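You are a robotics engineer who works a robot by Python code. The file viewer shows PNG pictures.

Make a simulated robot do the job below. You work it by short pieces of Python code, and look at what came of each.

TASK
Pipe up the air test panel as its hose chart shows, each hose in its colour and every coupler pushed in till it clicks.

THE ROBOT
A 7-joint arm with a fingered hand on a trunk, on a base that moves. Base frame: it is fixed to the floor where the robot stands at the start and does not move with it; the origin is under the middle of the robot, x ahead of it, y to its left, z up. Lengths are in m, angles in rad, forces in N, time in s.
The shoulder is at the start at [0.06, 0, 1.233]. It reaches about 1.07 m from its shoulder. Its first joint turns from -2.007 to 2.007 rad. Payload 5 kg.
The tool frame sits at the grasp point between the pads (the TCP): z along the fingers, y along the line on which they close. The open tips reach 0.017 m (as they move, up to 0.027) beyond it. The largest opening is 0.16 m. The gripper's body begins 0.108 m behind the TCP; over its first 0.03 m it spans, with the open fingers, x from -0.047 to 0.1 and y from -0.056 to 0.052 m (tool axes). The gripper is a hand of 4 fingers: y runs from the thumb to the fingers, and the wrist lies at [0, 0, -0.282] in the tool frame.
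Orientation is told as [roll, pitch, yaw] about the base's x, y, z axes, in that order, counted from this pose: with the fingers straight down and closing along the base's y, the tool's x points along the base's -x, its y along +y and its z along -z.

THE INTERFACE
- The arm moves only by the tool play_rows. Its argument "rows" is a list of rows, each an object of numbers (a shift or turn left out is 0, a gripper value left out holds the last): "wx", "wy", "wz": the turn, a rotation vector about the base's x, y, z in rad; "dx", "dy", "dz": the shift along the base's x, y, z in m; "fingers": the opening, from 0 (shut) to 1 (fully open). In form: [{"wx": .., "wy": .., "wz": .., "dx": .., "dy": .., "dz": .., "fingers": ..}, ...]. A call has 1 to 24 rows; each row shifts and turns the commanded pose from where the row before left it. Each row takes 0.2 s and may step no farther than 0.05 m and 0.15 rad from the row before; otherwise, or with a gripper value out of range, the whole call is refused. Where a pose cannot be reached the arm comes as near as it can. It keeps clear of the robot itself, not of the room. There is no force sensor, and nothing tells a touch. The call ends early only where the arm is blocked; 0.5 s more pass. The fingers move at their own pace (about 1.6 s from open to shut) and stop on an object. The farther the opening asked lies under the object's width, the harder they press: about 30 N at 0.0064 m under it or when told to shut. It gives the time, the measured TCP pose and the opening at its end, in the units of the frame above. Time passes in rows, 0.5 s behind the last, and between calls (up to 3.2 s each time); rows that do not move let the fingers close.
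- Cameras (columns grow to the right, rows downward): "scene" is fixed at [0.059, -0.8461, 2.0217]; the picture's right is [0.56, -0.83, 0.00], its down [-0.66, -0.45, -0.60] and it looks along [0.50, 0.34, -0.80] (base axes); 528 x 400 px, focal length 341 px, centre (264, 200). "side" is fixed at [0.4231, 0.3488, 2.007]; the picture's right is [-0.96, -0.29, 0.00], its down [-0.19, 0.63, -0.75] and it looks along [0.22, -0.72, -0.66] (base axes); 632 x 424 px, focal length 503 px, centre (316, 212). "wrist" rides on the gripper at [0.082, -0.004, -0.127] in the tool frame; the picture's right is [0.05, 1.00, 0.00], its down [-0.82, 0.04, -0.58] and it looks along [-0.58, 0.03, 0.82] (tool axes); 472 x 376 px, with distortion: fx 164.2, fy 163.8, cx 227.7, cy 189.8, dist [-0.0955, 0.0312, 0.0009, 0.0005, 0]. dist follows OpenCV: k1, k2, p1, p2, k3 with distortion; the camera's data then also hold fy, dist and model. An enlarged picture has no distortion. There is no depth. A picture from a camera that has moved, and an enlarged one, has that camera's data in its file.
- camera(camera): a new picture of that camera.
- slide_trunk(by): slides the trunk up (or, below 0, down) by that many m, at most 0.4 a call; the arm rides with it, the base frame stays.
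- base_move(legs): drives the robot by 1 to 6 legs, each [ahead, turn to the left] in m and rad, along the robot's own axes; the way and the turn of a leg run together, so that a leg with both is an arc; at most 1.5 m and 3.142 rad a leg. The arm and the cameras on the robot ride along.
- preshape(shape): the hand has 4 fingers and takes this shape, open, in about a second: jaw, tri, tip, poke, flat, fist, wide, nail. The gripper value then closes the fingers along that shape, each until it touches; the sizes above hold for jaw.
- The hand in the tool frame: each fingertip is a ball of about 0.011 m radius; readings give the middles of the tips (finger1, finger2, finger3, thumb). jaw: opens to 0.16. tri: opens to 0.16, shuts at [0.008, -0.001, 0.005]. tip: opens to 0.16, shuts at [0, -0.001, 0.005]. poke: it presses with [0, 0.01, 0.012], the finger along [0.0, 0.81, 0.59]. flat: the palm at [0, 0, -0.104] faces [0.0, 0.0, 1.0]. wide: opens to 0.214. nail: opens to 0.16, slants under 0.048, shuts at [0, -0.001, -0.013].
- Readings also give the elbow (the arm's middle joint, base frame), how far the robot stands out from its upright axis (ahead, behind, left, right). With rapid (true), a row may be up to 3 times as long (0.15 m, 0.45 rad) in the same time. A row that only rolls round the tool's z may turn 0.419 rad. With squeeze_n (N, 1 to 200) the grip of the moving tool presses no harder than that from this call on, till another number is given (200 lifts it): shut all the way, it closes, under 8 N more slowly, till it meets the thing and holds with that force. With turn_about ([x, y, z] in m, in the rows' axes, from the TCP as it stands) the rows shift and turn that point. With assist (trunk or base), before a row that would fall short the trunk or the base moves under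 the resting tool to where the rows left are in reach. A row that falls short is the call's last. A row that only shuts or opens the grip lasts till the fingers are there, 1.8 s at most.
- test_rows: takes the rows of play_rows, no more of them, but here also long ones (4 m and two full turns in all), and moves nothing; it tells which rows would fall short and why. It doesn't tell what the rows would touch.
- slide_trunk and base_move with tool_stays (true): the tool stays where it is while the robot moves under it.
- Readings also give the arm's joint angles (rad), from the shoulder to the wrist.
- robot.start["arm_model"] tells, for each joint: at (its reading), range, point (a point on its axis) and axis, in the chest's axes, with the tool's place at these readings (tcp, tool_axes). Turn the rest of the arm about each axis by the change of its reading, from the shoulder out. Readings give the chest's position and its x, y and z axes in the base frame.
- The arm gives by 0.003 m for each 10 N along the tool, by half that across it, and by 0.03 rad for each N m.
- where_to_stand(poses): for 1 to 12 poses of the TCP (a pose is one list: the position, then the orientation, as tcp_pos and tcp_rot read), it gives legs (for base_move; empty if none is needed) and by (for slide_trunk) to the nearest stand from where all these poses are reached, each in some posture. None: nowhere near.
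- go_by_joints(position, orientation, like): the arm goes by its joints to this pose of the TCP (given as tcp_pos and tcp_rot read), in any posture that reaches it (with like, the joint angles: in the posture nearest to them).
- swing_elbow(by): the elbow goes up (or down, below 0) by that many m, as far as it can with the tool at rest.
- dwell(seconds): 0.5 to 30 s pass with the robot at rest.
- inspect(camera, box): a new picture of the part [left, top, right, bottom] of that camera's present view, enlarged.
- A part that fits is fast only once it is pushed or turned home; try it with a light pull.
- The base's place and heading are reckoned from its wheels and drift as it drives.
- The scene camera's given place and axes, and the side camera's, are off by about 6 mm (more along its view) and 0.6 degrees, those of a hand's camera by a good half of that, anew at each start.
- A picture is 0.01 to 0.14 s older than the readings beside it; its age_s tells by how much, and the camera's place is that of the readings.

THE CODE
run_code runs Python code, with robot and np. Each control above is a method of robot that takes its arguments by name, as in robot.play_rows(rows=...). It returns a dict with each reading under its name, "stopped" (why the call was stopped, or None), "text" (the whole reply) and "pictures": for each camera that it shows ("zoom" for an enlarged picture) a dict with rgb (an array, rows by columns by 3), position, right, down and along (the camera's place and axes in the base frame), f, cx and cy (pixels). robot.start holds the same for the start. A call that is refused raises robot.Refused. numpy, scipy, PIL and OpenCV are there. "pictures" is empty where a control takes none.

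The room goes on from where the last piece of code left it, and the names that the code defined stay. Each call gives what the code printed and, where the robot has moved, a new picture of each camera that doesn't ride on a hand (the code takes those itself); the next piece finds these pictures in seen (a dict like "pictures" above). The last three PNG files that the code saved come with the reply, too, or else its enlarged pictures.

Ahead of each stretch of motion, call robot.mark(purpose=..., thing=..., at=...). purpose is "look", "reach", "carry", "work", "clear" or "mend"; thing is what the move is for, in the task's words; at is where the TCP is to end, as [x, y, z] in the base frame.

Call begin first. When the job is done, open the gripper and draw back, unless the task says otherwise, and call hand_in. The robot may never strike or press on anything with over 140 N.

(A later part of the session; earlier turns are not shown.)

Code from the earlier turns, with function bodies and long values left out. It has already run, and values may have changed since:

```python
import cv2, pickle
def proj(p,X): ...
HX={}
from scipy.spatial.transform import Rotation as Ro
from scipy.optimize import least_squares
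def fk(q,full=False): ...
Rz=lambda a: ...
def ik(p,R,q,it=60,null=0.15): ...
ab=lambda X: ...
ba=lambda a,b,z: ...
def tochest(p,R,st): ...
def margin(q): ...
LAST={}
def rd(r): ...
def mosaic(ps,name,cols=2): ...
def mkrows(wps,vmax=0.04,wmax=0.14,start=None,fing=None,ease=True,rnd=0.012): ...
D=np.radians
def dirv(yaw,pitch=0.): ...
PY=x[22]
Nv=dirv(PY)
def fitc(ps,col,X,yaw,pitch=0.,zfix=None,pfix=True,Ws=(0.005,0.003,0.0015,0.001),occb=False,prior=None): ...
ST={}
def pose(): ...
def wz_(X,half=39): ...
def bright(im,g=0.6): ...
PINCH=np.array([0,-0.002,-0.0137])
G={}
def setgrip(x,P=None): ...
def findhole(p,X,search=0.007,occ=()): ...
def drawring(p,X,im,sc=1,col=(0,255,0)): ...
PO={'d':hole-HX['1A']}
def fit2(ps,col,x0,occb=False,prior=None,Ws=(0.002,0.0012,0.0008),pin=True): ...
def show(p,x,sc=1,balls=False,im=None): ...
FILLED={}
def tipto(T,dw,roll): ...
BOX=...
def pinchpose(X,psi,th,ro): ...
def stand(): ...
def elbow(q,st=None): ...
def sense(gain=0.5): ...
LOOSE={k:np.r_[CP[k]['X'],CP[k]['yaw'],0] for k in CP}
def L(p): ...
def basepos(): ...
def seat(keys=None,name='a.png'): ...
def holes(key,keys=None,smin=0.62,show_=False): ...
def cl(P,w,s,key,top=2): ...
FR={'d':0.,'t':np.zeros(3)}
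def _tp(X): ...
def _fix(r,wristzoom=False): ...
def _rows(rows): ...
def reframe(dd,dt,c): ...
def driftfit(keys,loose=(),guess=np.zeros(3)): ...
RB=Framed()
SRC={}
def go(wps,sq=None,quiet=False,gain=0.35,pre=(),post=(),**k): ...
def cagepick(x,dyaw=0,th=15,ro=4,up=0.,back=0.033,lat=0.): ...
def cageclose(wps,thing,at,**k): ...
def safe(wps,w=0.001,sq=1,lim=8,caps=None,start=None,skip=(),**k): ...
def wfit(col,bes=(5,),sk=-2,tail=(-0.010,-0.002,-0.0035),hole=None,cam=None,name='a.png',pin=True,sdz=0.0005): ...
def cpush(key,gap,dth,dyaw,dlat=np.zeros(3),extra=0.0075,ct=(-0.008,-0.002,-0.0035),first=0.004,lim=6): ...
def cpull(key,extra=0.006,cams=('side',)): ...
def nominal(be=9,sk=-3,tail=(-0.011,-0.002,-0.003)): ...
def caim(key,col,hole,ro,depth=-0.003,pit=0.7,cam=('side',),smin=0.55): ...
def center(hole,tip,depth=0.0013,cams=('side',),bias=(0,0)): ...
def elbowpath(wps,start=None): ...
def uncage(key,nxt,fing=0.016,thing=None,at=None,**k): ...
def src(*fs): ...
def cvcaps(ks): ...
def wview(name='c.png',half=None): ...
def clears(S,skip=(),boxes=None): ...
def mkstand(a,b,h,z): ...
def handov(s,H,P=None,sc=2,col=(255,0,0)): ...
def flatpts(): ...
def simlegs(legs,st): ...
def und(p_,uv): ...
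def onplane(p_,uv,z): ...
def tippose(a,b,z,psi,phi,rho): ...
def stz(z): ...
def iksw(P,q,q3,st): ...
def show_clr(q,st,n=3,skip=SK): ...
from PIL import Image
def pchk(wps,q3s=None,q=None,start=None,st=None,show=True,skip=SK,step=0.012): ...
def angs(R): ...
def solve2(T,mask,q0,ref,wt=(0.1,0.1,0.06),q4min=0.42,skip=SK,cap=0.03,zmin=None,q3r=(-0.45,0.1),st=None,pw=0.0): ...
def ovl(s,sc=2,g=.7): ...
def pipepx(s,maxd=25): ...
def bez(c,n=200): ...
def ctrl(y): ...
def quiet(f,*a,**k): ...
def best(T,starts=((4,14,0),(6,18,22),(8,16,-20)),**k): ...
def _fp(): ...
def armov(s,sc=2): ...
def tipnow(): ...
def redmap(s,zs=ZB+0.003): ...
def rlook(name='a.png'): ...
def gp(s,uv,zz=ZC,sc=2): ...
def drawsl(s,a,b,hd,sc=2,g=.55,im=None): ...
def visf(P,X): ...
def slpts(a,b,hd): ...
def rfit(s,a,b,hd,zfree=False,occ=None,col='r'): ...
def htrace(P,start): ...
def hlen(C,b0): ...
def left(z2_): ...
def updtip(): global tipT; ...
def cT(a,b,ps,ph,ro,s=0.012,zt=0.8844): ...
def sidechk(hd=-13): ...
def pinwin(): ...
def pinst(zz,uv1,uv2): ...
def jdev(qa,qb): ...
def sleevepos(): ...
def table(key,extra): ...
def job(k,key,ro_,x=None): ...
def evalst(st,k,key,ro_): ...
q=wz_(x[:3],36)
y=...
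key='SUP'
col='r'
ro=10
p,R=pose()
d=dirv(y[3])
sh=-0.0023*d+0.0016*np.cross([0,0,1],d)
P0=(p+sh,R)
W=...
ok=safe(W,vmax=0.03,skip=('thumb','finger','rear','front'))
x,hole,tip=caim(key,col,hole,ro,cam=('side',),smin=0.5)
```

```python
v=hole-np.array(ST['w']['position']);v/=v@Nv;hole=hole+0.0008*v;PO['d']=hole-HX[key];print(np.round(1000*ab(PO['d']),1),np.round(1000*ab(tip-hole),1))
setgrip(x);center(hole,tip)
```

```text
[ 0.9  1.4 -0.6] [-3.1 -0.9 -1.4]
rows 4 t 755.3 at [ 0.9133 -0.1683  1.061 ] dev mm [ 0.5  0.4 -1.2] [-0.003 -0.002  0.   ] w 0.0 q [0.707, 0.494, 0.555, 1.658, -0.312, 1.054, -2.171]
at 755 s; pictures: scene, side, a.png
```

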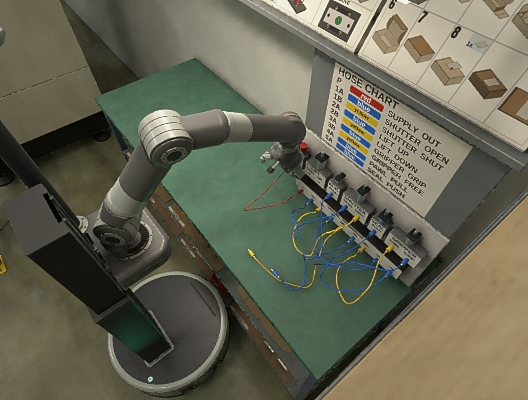

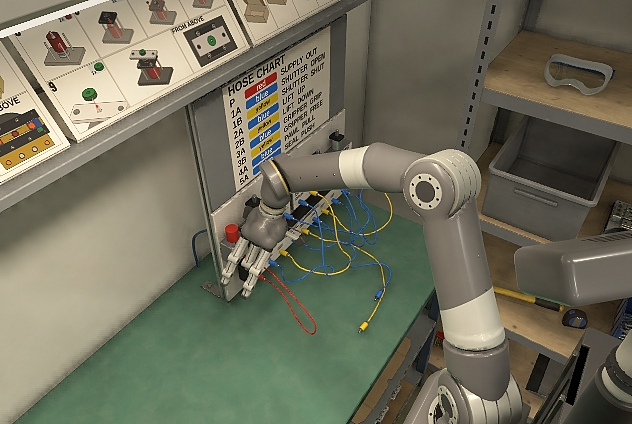

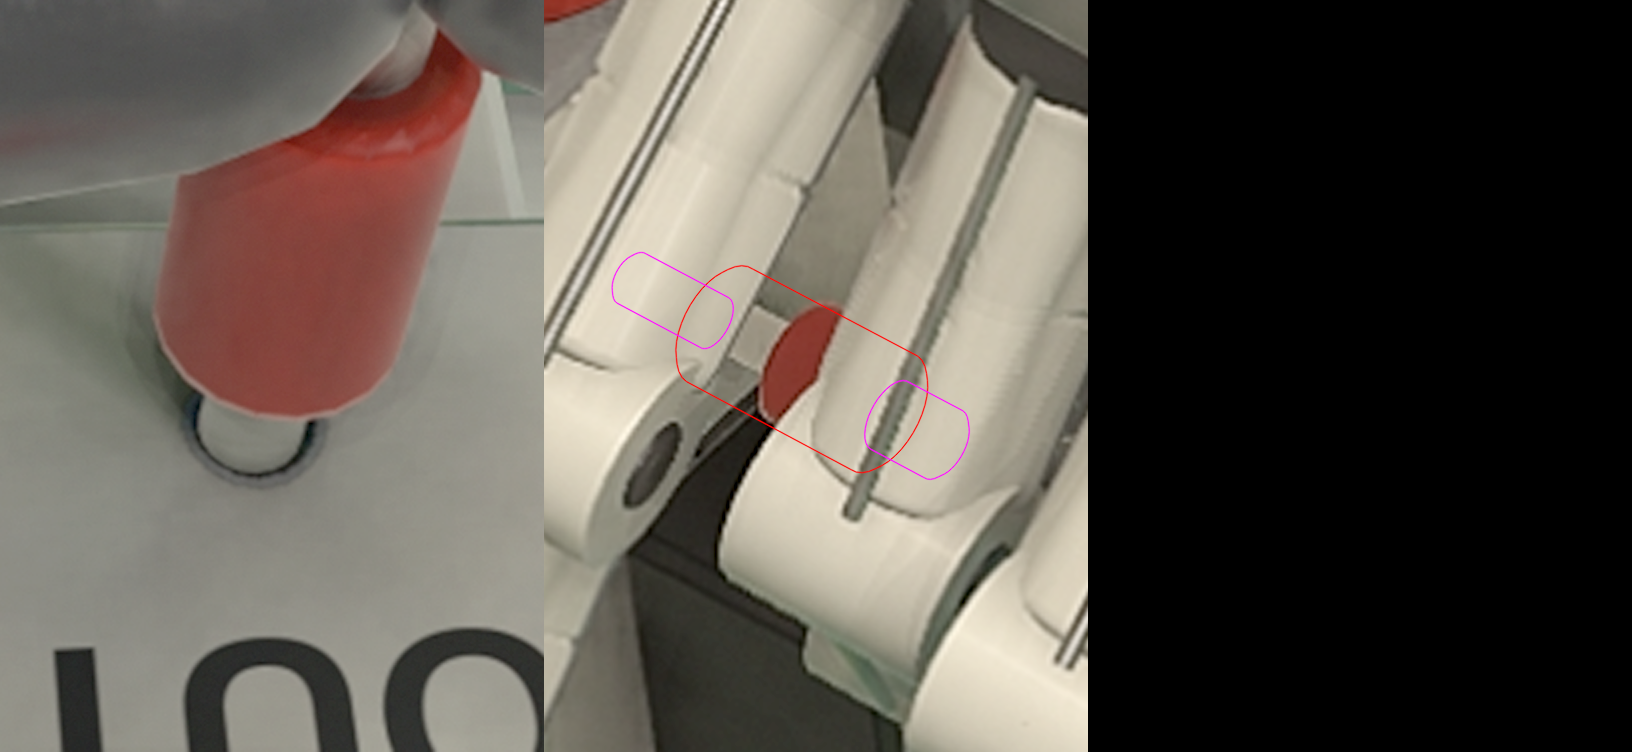

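```python
ok=cpush(key,0.0107,5,1,ba(0,0,0.0008),extra=0.008)
```

```text
[[(31.8, 'palm', 'cl'), (32.2, 'thumb', 'lift')], [(27.8, 'thumb', 'lift'), (28.8, 'thumb', 'supply')], [(22.8, 'thumb', 'lift'), (23.9, 'thumb', 'supply')]]
rows 9 t 757.7 at [ 0.9324 -0.1683  1.0612] dev mm [-3.7 -0.6 -0.8] [ 0.     0.003 -0.003] w 0.0 q [0.737, 0.497, 0.579, 1.676, -0.253, 0.951, -2.182]
[[0.0304, 0.0979, 0.0032], [-0.0002, 0.0071, -0.0115], [-0.0301, 0.0981, 0.0024], [0.0002, -0.0124, -0.0128]]
at 758 s; pictures: scene, side, a.png
```

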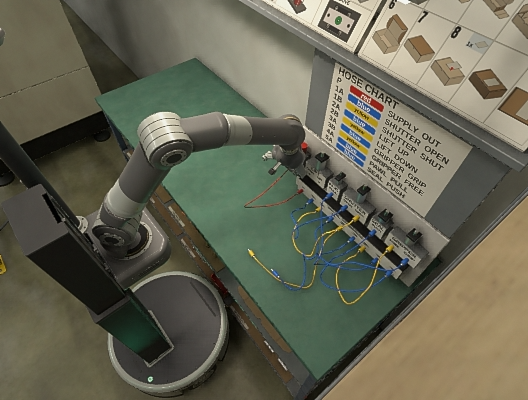

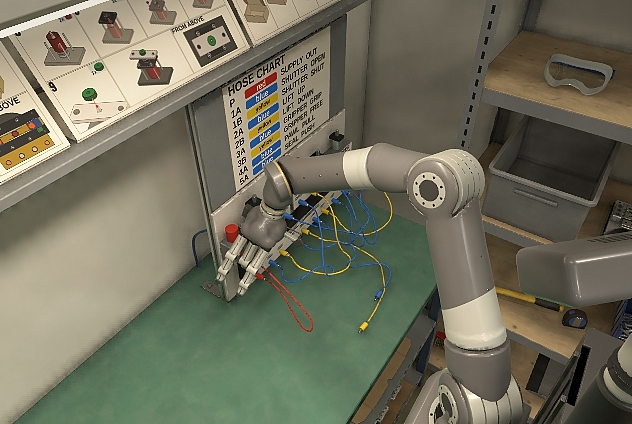

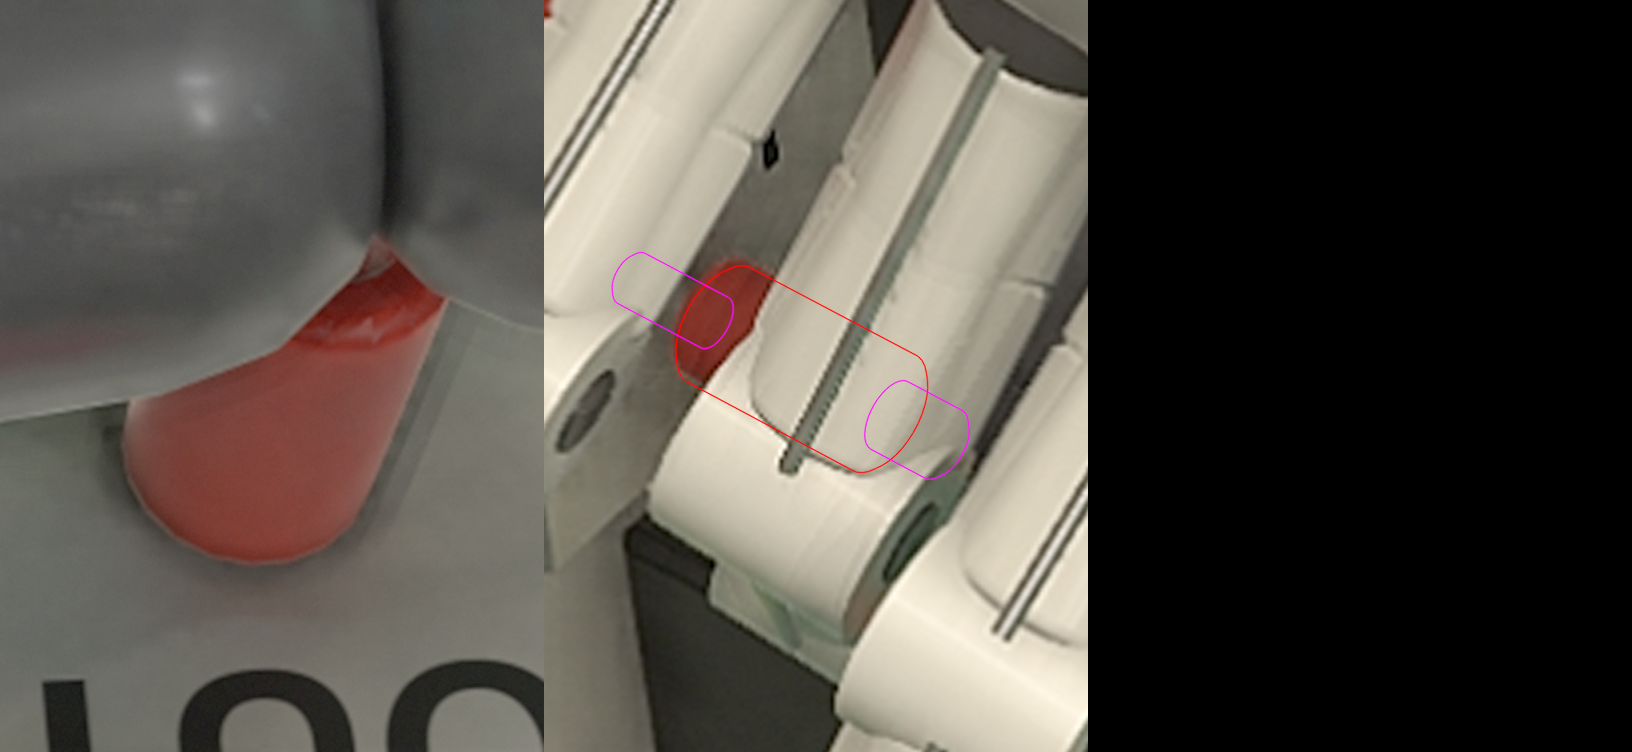

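```python
cpull(key,0.007)
```

```text
rows 5 t 759.2 at [ 0.9217 -0.1683  1.0612] dev mm [ 2.5 -0.3  0. ] [-0.003 -0.001  0.002] w 0.0 q [0.752, 0.478, 0.588, 1.703, -0.237, 0.935, -2.19]
hand came back 4.5 elbow [ 0.49 -0.2   1.49]
at 759 s; pictures: scene, side, a.png
```

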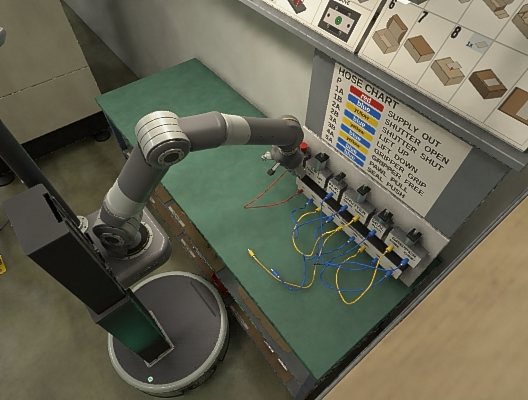

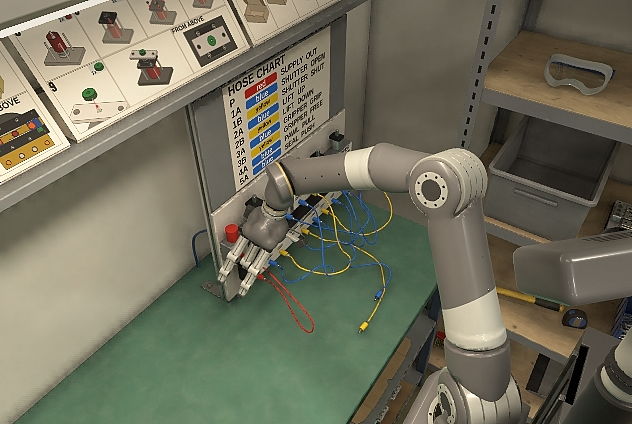

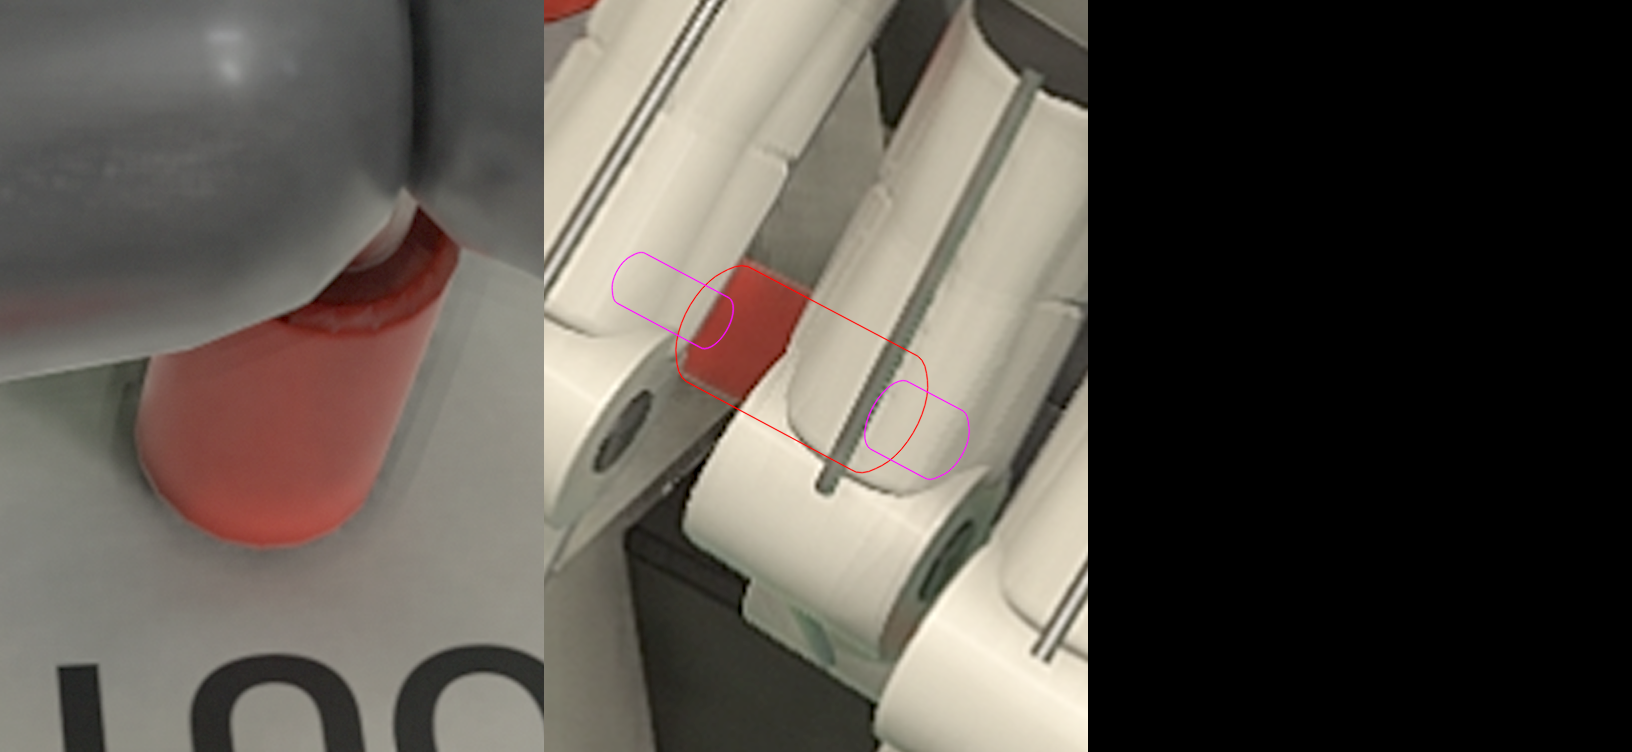

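```python
FILLED['SUP']='r'
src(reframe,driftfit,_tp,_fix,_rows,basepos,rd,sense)
print(type(RB),[n for n in dir(RB) if not n.startswith('__')])
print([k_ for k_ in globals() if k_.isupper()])
```

```text
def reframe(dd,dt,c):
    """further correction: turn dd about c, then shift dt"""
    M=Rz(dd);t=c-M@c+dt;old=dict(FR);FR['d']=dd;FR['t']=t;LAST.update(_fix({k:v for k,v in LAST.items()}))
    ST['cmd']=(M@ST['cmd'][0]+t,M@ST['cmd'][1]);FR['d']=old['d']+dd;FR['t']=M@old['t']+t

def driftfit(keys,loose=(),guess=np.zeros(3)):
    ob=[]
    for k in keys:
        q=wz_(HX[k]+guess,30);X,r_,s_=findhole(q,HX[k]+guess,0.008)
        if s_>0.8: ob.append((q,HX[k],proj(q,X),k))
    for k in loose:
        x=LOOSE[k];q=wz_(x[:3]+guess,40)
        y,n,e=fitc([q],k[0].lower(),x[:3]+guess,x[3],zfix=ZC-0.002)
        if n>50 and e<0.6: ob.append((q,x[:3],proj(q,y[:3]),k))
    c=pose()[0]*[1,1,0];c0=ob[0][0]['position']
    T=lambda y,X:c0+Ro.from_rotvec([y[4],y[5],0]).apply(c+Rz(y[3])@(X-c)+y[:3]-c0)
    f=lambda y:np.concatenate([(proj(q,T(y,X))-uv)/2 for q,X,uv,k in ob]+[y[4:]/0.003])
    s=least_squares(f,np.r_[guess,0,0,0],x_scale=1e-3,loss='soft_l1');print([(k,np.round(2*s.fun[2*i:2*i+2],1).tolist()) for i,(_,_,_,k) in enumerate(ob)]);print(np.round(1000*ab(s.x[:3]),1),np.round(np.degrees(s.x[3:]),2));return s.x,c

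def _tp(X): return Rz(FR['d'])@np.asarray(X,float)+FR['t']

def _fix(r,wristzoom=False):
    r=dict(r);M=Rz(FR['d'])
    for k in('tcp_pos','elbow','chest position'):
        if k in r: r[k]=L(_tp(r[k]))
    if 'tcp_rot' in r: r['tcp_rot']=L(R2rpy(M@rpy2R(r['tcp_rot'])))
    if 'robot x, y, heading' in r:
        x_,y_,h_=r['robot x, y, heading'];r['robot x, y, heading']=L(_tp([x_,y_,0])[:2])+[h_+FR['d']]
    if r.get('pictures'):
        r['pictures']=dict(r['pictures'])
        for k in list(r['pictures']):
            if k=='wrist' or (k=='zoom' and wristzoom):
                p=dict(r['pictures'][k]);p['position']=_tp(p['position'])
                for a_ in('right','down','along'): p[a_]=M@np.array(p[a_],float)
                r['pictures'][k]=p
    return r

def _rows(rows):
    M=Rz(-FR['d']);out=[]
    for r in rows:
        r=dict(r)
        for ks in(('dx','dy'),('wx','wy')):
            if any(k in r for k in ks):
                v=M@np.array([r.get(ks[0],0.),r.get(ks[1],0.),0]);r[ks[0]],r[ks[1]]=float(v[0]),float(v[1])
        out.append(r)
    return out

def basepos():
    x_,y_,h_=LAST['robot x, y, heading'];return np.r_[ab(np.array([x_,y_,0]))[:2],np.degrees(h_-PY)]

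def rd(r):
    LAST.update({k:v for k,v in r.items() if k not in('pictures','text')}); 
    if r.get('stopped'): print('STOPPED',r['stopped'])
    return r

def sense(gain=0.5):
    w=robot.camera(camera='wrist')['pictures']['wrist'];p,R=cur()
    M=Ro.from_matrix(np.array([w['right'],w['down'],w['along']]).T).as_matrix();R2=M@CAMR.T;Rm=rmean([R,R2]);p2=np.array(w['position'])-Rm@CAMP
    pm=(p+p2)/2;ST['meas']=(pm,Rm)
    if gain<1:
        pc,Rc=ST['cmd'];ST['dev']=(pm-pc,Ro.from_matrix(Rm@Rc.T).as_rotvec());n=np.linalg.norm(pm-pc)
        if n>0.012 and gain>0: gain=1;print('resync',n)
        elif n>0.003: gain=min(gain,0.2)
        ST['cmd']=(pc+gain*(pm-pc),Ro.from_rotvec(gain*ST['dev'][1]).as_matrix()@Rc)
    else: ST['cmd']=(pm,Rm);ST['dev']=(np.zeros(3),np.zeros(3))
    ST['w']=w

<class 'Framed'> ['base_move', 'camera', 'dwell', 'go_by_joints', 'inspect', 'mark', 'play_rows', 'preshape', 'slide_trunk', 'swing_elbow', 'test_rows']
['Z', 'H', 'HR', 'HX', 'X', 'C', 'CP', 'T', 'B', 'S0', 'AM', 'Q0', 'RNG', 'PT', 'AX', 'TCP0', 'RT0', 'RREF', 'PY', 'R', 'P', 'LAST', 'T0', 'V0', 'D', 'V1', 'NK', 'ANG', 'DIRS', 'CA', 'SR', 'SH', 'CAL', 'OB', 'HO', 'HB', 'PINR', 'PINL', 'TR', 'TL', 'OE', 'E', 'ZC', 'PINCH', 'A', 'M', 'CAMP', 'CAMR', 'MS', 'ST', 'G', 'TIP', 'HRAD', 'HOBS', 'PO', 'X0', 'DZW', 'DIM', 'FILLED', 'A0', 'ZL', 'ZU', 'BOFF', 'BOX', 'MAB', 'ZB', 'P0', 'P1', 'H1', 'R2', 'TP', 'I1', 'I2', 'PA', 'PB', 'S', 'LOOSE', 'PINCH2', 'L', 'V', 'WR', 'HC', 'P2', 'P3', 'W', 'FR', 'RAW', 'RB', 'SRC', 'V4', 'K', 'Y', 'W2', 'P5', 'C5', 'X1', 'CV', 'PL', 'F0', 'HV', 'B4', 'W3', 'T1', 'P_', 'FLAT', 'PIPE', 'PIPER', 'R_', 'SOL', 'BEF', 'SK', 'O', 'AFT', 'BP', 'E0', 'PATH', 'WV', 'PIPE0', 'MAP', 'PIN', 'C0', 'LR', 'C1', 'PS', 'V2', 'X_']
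at 759 s; pictures: none, as the robot has not moved
```

```python
print(type(SRC),len(SRC),FR)
import linecache
hits=[]
for fn,v in list(linecache.cache.items()):
    try:
        for l in v[2]:
            if 'base_move' in l: hits.append((fn,l.strip()[:220]))
    except Exception: pass
print(hits[-20:])
print(BOX)
print(robot.start['arm_model'])
Gs=dict(G);nominal(11,-2);q0=np.array(LAST['joint angles'])
for a_,b_,h_,z_ in[(0.22,-0.40,0,1.16),(0.22,-0.40,0,1.233),(0.22,-0.42,0,1.233),(0.25,-0.42,0,1.233),(0.22,-0.40,-20,1.16),(0.22,-0.40,-20,1.233),(0.22,-0.38,-40,1.233),(0.22,-0.35,-60,1.233),(0.22,-0.40,30,1.233),(0.22,-0.42,60,1.233)]:
    st=mkstand(a_,b_,h_,z_);print((a_,b_,h_,z_),[tuple(map(float,evalst(st,*a))) for a in(('Y1a','DOWN',10),('B2b','UP',-2))])
G.update(Gs)
```

```text
<class 'dict'> 154 {'d': np.float64(-0.0025366202853666035), 't': array([-0.0168,  0.007 ,  0.    ])}
[('code18', "r=rd(robot.base_move(legs=[[0.210,-0.42]]));print(r['text'])"), ('code112', 'r=rd(robot.base_move(legs=[[0,float(D(-90-b0[2]))],[float(b0[1]+0.08-0.030),0],[float(0.030*np.pi/2),float(np.pi/2)]],tool_stays=True))'), ('code160', 'r=rd(robot.base_move(legs=[[float(0.03*turn),float(turn)],[float(b0[1]+0.03+0.32-0.027),0],[float(0.027*np.pi/2),float(np.pi/2)]],tool_stays=True))'), ('code162', "for n_ in('base_move','slide_trunk','preshape','dwell','swing_elbow'): setattr(Framed,n_,(lambda n:lambda s,**k:_fix(getattr(RAW,n)(**k)))(n_))"), ('code164', "for n_ in('base_move','slide_trunk','preshape','dwell','swing_elbow'): setattr(Framed,n_,(lambda n:lambda s,**k:_fix(getattr(robot,n)(**k)))(n_))"), ('code366', "r=rd(RB.base_move(legs=[[float(a),float(b)] for a,b in legs],tool_stays=True));print(r['text'][:600]);print(basepos())"), ('code495', "if 'base_move' in l: hits.append((fn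,l.strip()[:220]))")]
{'terminal': (np.float64(0.9661964262728926), np.float64(1.0121964262728926), np.float64(-0.695366514058499), np.float64(-0.19336651405849908), np.float64(0.9334954543482363), np.float64(0.9954954543482363)), 'plate': (1.0112, 1.0192, -0.7314, -0.1394, 0.88, 1.5), 'wall': (1.2, 1.4, -2, 2, 0, 2), 'ledge': (0.96, 1.3, -2, 2, 1.5, 2), 'rack': (-0.5, 0.67, -1.3, -0.79, 0, 2), 'foot': (1.049, 1.126, -0.176, -0.145, 0.86, 0.868), 'supply': (np.float64(0.9661964262728926), np.float64(1.0121964262728926), np.float64(-0.2033665140584991), np.float64(-0.1453665140584991), np.float64(1.0509301099690358), np.float64(1.1174301099690358)), 'lift': (np.float64(0.9661964262728926), np.float64(1.0121964262728926), np.float64(-0.3203665140584991), np.float64(-0.21736651405849908), np.float64(1.0509301099690358), np.float64(1.1174301099690358)), 'pawl': (np.float64(0.9661964262728926), np.float64(1.0121964262728926), np.float64(-0.3883665140584991), np.float64(-0.3333665140584991), np.float64(1.0509301099690358), np.float64(1.1174301099690358)), 'shutter': (np.float64(0.9661964262728926), np.float64(1.0121964262728926), np.float64(-0.5153665140584991), np.float64(-0.4003665140584991), np.float64(1.0509301099690358), np.float64(1.1174301099690358)), 'seal': (np.float64(0.9661964262728926), np.float64(1.0121964262728926), np.float64(-0.586366514058499), np.float64(-0.5273665140584991), np.float64(1.0509301099690358), np.float64(1.1174301099690358)), 'gripper': (np.float64(0.9661964262728926), np.float64(1.0121964262728926), np.float64(-0.717366514058499), np.float64(-0.5993665140584991), np.float64(1.0509301099690358), np.float64(1.1174301099690358)), 'knob': (np.float64(0.9681964262728926), np.float64(1.0061964262728926), np.float64(-0.19336651405849908), np.float64(-0.1553665140584991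), np.float64(1.1174301099690358), np.float64(1.1544301099690357)), 'cl': (np.float64(0.9681964262728926), np.float64(1.0061964262728926), np.float64(-0.2877665140584991), np.float64(-0.24976651405849912), np.float64(1.1174301099690358), np.float64(1.1924301099690358)), 'cp': (np.float64(0.9681964262728926), np.float64(1.0061964262728926), np.float64(-0.3800665140584991), np.float64(-0.3420665140584991), np.float64(1.1174301099690358), np.float64(1.1724301099690357)), 'cs': (np.float64(0.9681964262728926), np.float64(1.0061964262728926), np.float64(-0.4769665140584991), np.float64(-0.43896651405849907), np.float64(1.1174301099690358), np.float64(1.1974301099690359)), 'cse': (np.float64(0.9681964262728926), np.float64(1.0061964262728926), np.float64(-0.5763665140584991), np.float64(-0.5383665140584991), np.float64(1.1174301099690358), np.float64(1.1774301099690359)), 'cg': (np.float64(0.9681964262728926), np.float64(1.0061964262728926), np.float64(-0.6783665140584991), np.float64(-0.6403665140584991), np.float64(1.1174301099690358), np.float64(1.1924301099690358)), 'post': (1.019, 1.049, -0.178, -0.146, 0.86, 1.5), 'bolt': (1.09, 1.115, -0.174, -0.15, 0.86, 0.877)}
{'at': [0.33458, 0.18518, 1.07093, 1.66033, -0.66916, 1.66801, -1.31615], 'range': [[-1.95477, 1.95477], [-0.31416, 2.70526], [-2.56563, 2.56563], [0.03491, 2.56563], [-2.86234, 2.86234], [-2.86234, 2.86234], [-3.00197, 3.00197]], 'point': [[0.06, -0.0001, -0.0999], [0.06, -0.0002, 0.0001], [0.0801, -0.0072, 0.1141], [0.1562, 0.0031, 0.3768], [0.2556, 0.0882, 0.3931], [0.4467, 0.2692, 0.3462], [0.4468, 0.2693, 0.2762]], 'axis': [[0.0, 0.0001, -1.0], [0.3284, 0.9445, 0.0001], [0.1739, -0.0606, 0.9829], [-0.6574, 0.736, 0.1617], [0.7147, 0.677, -0.1756], [-0.2173, 0.8385, -0.4996], [0.0015, 0.001, -1.0]], 'slides':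 [False, False, False, False, False, False, False], 'tcp': [0.4471, 0.2695, 0.0645], 'tool_axes': [[-1.0, 0.0001, -0.0015], [0.0001, 1.0, 0.001], [0.0015, 0.001, -1.0]]}
(0.22, -0.4, 0, 1.16) [(0.0, 0.25, -2.51), (0.0, 0.05, -2.95)]
(0.22, -0.4, 0, 1.233) [(0.0, 0.27, -2.34), (0.0, 0.16, -2.84)]
(0.22, -0.42, 0, 1.233) [(0.0, 0.27, -2.3), (0.0, 0.22, -2.78)]
(0.25, -0.42, 0, 1.233) [(0.0, 0.19, -2.22), (0.0, 0.26, -2.75)]
(0.22, -0.4, -20, 1.16) [(0.0, 0.27, -2.42), (0.0, 0.13, -2.87)]
(0.22, -0.4, -20, 1.233) [(0.0, 0.28, -2.28), (0.0, 0.23, -2.77)]
(0.22, -0.38, -40, 1.233) [(0.0, 0.31, -2.28), (0.0, 0.23, -2.78)]
(0.22, -0.35, -60, 1.233) [(0.0, 0.36, -2.34), (0.0, 0.17, -2.83)]
(0.22, -0.4, 30, 1.233) [(0.0, 0.29, -2.51), (0.0, 0.01, -2.99)]
(0.22, -0.42, 60, 1.233) [(0.0, 0.25, -2.7), (0.037, 0.0, -3.0)]
at 759 s; pictures: none, as the robot has not moved
```

```python
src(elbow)
Gs=dict(G);nominal(11,-2)
def evalE(st,k,key,ro_,P0):
    Wj=job(k,key,ro_)
    q,e=ik(*tochest(*P0,st),q0,it=80,null=0.05)
    _,ps=mkrows([w[:2] for w in Wj],start=P0,vmax=0.03,wmax=0.1,ease=False);qs=[];em=0;E=[]
    for p,R in ps:
        q,e=ik(*tochest(p,R,st),q,it=14,null=0.05);qs.append(q);em=max(em,e)
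        pts=fk(q,True)[2];E.append(ab(Rz(st[2])@pts[3]+np.array([st[0],st[1],st[3]])))
    qs=np.array(qs);E=np.array(E);i=E[:,1].argmin();return float(round(em,3)),float(round(min(margin(x) for x in qs),2)),float(round(qs[:,6].min(),2)),E[i].round(2).tolist(),float(E[:,2].max().round(2))
P0=pinchpose(ba(0.80,-0.27,1.08),25,12,4)
for a_,b_,h_,z_ in[(0.22,-0.38,-40,1.233),(0.22,-0.38,-40,1.16),(0.24,-0.38,-40,1.233),(0.24,-0.39,-30,1.233),(0.24,-0.40,-40,1.233),(0.24,-0.40,-40,1.16),(0.24,-0.38,-50,1.233),(0.24,-0.38,-50,1.30)]:
    st=mkstand(a_,b_,h_,z_);print((a_,b_,h_,z_),[evalE(st,*a,P0) for a in(('Y1a','DOWN',10),('B2b','UP',-2))])
G.update(Gs)
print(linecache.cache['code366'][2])
r=robot.camera(camera='scene')['pictures']['scene'];im=cv2.resize(bright(r['rgb'],.7),None,fx=2.4,fy=2.4,interpolation=cv2.INTER_CUBIC).copy()
for c,col_ in(((0.2575,-0.078),(0,255,0)),((0.23,-0.39),(255,255,0))):
  for zz in(0.0,0.25):
    pts=np.array([proj(r,ba(c[0]+0.302*np.cos(t),c[1]+0.302*np.sin(t),zz)) for t in np.linspace(0,6.3,60)])*2.4
    cv2.polylines(im,[pts.astype(np.int32)],True,col_,1)
Image.fromarray(im).save('a.png')
```

```text
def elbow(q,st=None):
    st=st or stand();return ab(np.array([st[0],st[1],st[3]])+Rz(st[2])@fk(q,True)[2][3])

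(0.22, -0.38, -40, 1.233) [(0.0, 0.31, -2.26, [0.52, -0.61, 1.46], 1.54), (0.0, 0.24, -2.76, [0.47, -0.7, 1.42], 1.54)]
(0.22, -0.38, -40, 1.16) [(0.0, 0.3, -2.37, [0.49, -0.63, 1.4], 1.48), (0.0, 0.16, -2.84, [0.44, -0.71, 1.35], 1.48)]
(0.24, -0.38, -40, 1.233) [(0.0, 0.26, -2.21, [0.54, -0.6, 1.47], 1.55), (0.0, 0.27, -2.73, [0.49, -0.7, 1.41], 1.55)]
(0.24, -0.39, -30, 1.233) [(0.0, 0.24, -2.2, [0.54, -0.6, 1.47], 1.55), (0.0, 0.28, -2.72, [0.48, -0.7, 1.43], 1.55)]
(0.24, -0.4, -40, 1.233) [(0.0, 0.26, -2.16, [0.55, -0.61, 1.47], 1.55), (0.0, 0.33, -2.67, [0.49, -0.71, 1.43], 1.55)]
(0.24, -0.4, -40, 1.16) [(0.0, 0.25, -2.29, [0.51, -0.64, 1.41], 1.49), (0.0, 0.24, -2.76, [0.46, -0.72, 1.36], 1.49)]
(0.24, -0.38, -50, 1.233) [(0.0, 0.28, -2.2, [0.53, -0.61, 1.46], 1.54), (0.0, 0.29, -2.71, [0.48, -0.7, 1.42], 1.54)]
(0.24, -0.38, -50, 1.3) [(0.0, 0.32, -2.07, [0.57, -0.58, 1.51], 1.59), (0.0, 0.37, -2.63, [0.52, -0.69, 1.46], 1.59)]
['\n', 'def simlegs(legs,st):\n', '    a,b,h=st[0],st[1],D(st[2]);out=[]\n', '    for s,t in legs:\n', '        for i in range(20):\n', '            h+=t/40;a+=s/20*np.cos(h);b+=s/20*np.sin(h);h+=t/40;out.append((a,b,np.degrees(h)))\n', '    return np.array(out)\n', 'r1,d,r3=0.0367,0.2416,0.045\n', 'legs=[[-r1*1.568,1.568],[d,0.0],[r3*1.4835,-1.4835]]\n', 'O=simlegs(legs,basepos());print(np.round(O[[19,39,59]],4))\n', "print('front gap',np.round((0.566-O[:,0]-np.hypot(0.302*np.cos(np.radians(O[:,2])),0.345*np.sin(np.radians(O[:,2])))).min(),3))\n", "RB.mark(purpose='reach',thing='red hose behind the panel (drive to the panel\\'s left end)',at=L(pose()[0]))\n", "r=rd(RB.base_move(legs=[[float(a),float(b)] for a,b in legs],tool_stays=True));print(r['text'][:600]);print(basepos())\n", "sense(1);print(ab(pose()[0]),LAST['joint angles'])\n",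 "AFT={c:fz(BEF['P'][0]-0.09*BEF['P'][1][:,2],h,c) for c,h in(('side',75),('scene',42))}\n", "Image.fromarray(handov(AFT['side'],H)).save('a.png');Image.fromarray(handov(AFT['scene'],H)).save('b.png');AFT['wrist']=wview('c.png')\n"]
at 759 s; pictures: a.png
```

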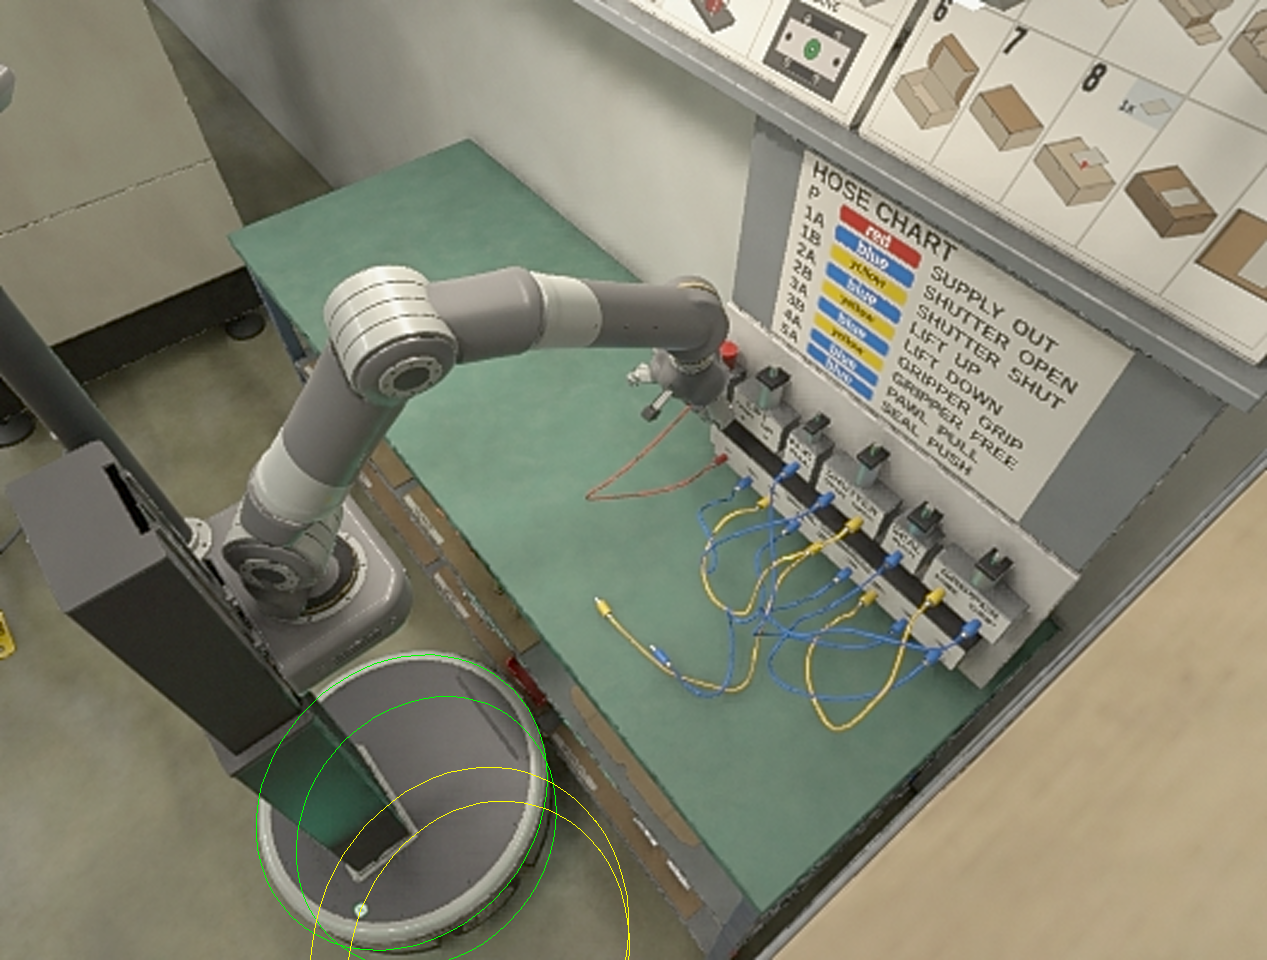

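```python
Gs=dict(G);nominal(11,-2)
for legs in([[-0.045*1.6,-1.6],[0.31,0]],[[-0.045*1.6,-1.6],[0.28,0],[0.08*0.8,0.8]],[[-0.045*1.6,-1.6],[0.30,0],[0.05*1.0,1.0]]):
    O=simlegs(legs,basepos());print(np.round(O[-1],3),'front gap',np.round((0.566-O[:,0]-np.hypot(0.302*np.cos(np.radians(O[:,2])),0.345*np.sin(np.radians(O[:,2])))).min(),3))
    for z_ in(1.16,1.233,1.30):
        st=mkstand(*O[-1],z_);qq=q0.copy();q0s=q0.copy();q0[0]+=D(O[-1][2])
        print('   ',z_,[evalE(st,*a,P0) for a in(('Y1a','DOWN',10),('B2b','UP',-2))]);q0=q0s
G.update(Gs)
```

```text
[  0.21   -0.343 -90.258] front gap 0.01
    1.16 [(0.0, 0.47, -2.51, [0.45, -0.62, 1.37], 1.46), (0.0, 0.05, -2.95, [0.41, -0.69, 1.34], 1.46)]
    1.233 [(0.0, 0.48, -2.41, [0.48, -0.61, 1.41], 1.51), (0.0, 0.13, -2.88, [0.44, -0.68, 1.37], 1.51)]
    1.3 [(0.0, 0.52, -2.33, [0.51, -0.6, 1.44], 1.55), (0.0, 0.18, -2.82, [0.46, -0.68, 1.42], 1.55)]
[  0.234  -0.37  -44.421] front gap 0.008
    1.16 [(0.0, 0.27, -2.42, [0.49, -0.62, 1.42], 1.51), (0.0, 0.13, -2.87, [0.44, -0.69, 1.37], 1.51)]
    1.233 [(0.0, 0.28, -2.28, [0.54, -0.59, 1.46], 1.56), (0.0, 0.22, -2.78, [0.47, -0.69, 1.43], 1.56)]
    1.3 [(0.0, 0.32, -2.15, [0.57, -0.56, 1.51], 1.6), (0.0, 0.31, -2.69, [0.51, -0.68, 1.46], 1.6)]
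[  0.233  -0.375 -32.962] front gap 0.01
    1.16 [(0.0, 0.25, -2.43, [0.49, -0.61, 1.42], 1.51), (0.0, 0.12, -2.88, [0.44, -0.69, 1.37], 1.51)]
    1.233 [(0.0, 0.26, -2.28, [0.54, -0.59, 1.46], 1.56), (0.0, 0.22, -2.78, [0.47, -0.69, 1.43], 1.56)]
    1.3 [(0.0, 0.3, -2.14, [0.57, -0.56, 1.51], 1.6), (0.0, 0.31, -2.69, [0.51, -0.68, 1.46], 1.6)]
at 759 s; pictures: none, as the robot has not moved
```

```python
W=[pinchpose(ba(0.875,-0.185,1.105),10,14,8)+(0.02,),pinchpose(ba(0.80,-0.27,1.085),25,14,4)+(0.03,)]
ok=uncage('SUP',W,thing='free end of the yellow hose from 2B',at=cagepick(LOOSE['Y1a'],0,12,4,0,0.031)[0]);print(ok)
if ok:
    seat(['SUP','P'],'b.png');wview('a.png')
    y0,c0_=driftfit(('DOWN','UP'),('Y1a','B2b')) if 0 else (None,None)
```

```text
clear 23 [(29.7, 0, 'thumb', 'lift'), (33.7, 0, 'thumb', 'supply'), (35.6, 0, 'palm', 'cl'), (67.9, 6, 'thumb', 'cl')]
track [ 1.18  0.34  0.78  1.88 -0.3   1.06 -2.7 ] (np.float64(0.0), np.float64(0.31), np.float64(0.12))
10 rows: every row is in reach
rows 9 t 762.4 at [ 0.8021 -0.266   1.0718] dev mm [ 0.8 -0.2 -0.1] [-0.002 -0.004  0.003] w 0.0164 q [1.058, 0.311, 0.627, 1.885, -0.213, 1.045, -2.761]
True
SUP [(0.2, 100, 0.53), (-0.4, 22, 0.18), (-0.5, 78, 0.67)]
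P [(-0.1, 141, 0.37), (-0.0, 62, 0.35), (-0.4, 78, 0.34)]
at 762 s; pictures: scene, side, b.png, a.png
```

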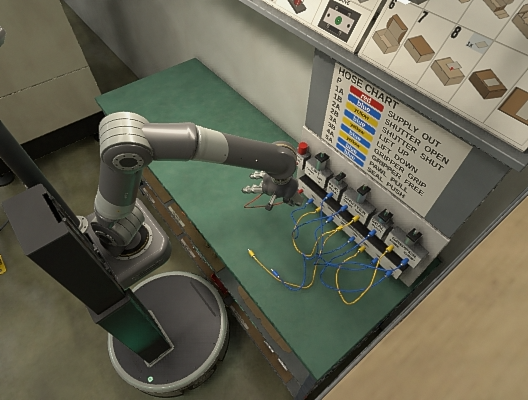

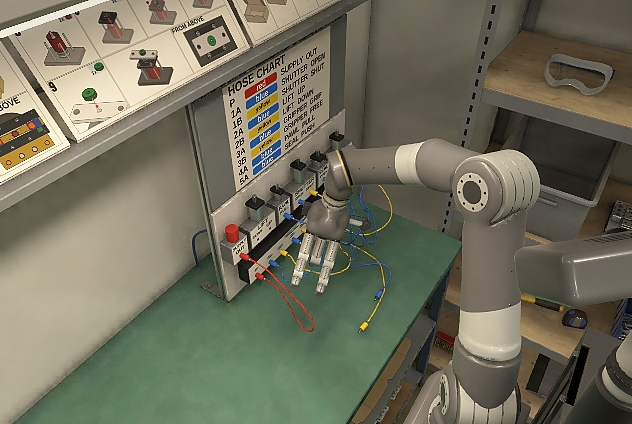

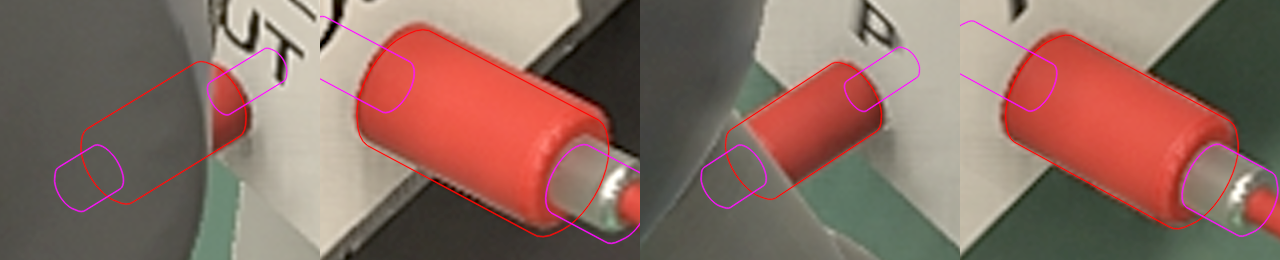

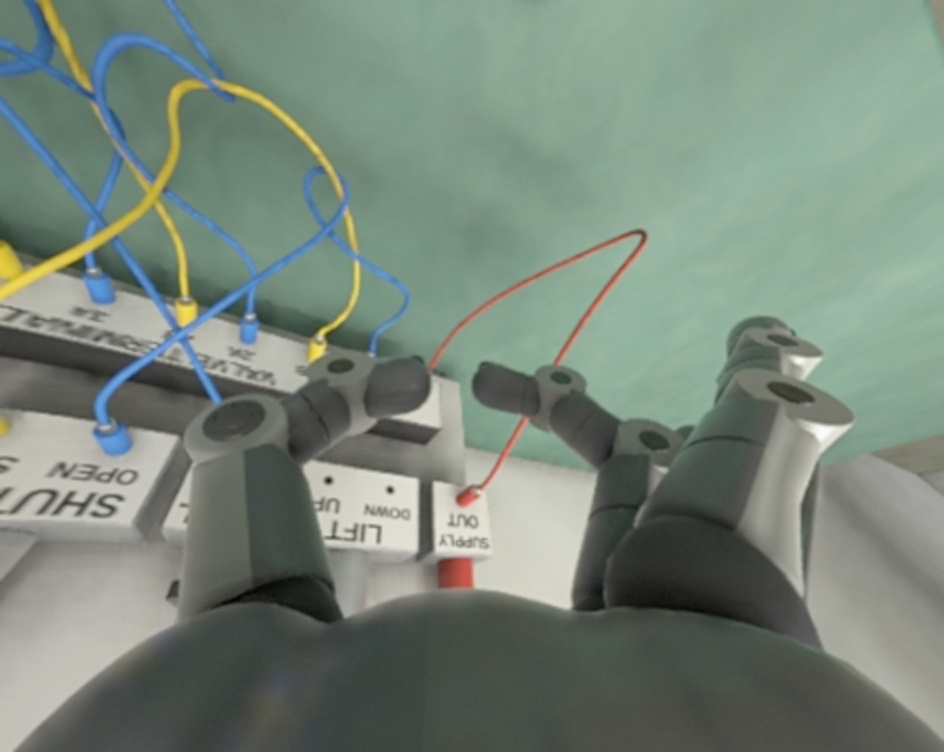

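```python
def landfit(guess=np.zeros(3),hs=('DOWN','UP'),sl=('SUP','OPEN','3A','2B','2A'),srch=0.008):
    ob=[];ims=[]
    for k_ in hs:
        q=wz_(HX[k_]+guess,30);X,r_,s_=findhole(q,HX[k_]+guess,srch)
        if s_>0.6: ob.append((q,HX[k_],proj(q,X),k_))
        ims.append(drawring(q,X,bright(q['rgb'],.7).copy(),1))
    for k_ in sl:
        X=HX[k_]-0.012*Nv;q=wz_(X+guess,30)
        try: y,n,e=fitc([q],FILLED[k_],X+guess,PY,0,pfix=False,occb=False,prior=lambda y:np.r_[(y[:3]-X-guess)@Nv/0.0003,(y[3]-PY)/0.01,y[4]/0.01],Ws=(0.008,0.004,0.002,0.001))
        except ValueError: continue
        if n>35 and e<0.8: ob.append((q,X,proj(q,y[:3]),k_))
        ims.append(bright(show(q,y),.7))
    c=pose()[0]*[1,1,0];c0=np.array(ob[0][0]['position'])
    T=lambda y,X:c0+Ro.from_rotvec([y[4],y[5],0]).apply(c+Rz(y[3])@(X-c)+y[:3]-c0)
    f=lambda y:np.concatenate([(proj(q,T(y,X))-uv)/2 for q,X,uv,k in ob]+[y[4:]/0.003,[(y[2]-PO['d'][2])/0.002]])
    s=least_squares(f,np.r_[guess,0,0,0],x_scale=1e-3,loss='soft_l1');print([(k,np.round(2*s.fun[2*i:2*i+2],1).tolist()) for i,(_,_,_,k) in enumerate(ob)]);print(np.round(1000*ab(s.x[:3]),1),np.round(np.degrees(s.x[3:]),2))
    mosaic(ims,'a.png',4);return s.x,c
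yb,cb=landfit(PO['d'])
```

```text
[('DOWN', [-0.7, 1.1]), ('UP', [0.4, 0.8]), ('SUP', [1.0, -1.0]), ('OPEN', [0.7, -3.7]), ('3A', [-1.0, 0.1]), ('2A', [-0.7, 2.3])]
[ 0.1  2.7 -0.8] [-0.17  0.09  0.06]
at 762 s; pictures: a.png
```

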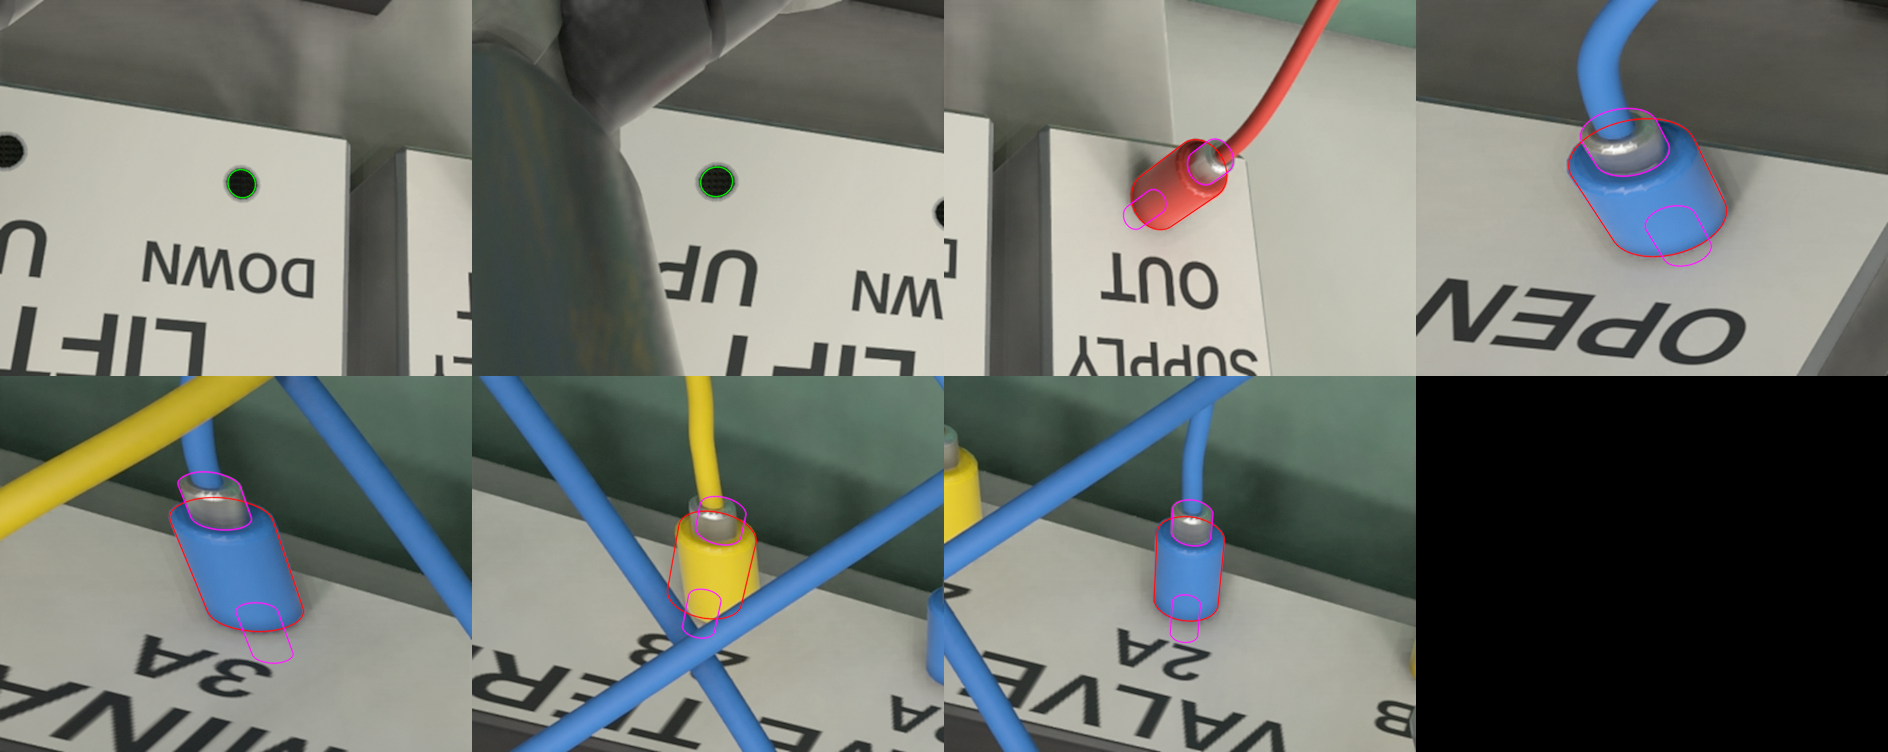

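```python
legs=[[-0.045*1.6,-1.6],[0.28,0],[0.08*0.8,0.8]]
RB.mark(purpose='reach',thing='free end of the yellow hose from 2B (step to the right)',at=L(pose()[0]))
r=rd(RB.base_move(legs=[[float(a),float(b)] for a,b in legs],tool_stays=True));print(r['text'][:300]);print(basepos())
if not r.get('stopped'):
    r=rd(RB.slide_trunk(by=0.09,tool_stays=True));print(r['text'][:200])
sense(1);print(ab(pose()[0]),LAST['joint angles'],stand(),ab(np.array(LAST['elbow'])));wview('a.png')
```

```text
time: 788.1
tcp_pos: [0.719, -0.4942, 1.0718]
tcp_rot: [0.073, -0.248, 0.127]
width: 0.0164
shape: nail
fingertips: [[0.0297, 0.1243, -0.0151], [-0.0004, 0.0184, -0.012], [-0.0293, 0.125, -0.0151], [-0.0005, -0.0214, -0.0145]]
joint angles: [-0.22, 0.328, 0.871, 1.929, -0.445, 0.895, -1.82]
elbow: [
[  0.2541  -0.3669 -42.874 ]
time: 790.1
tcp_pos: [0.719, -0.4945, 1.0714]
tcp_rot: [0.072, -0.246, 0.129]
width: 0.0164
shape: nail
fingertips: [[0.0297, 0.1243, -0.0151], [-0.0004, 0.0184, -0.012], [-0.0293, 0.125, -0.0151], [-
[ 0.8146 -0.2602  1.0711] [-0.33, 0.463, 0.754, 2.009, -0.538, 0.67, -1.648] (0.1342181835284488, -0.4256897175914215, np.float64(-1.0505366202853665), 1.2489) [ 0.486  -0.4665  1.5827]
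at 790 s; pictures: scene, side, a.png
```

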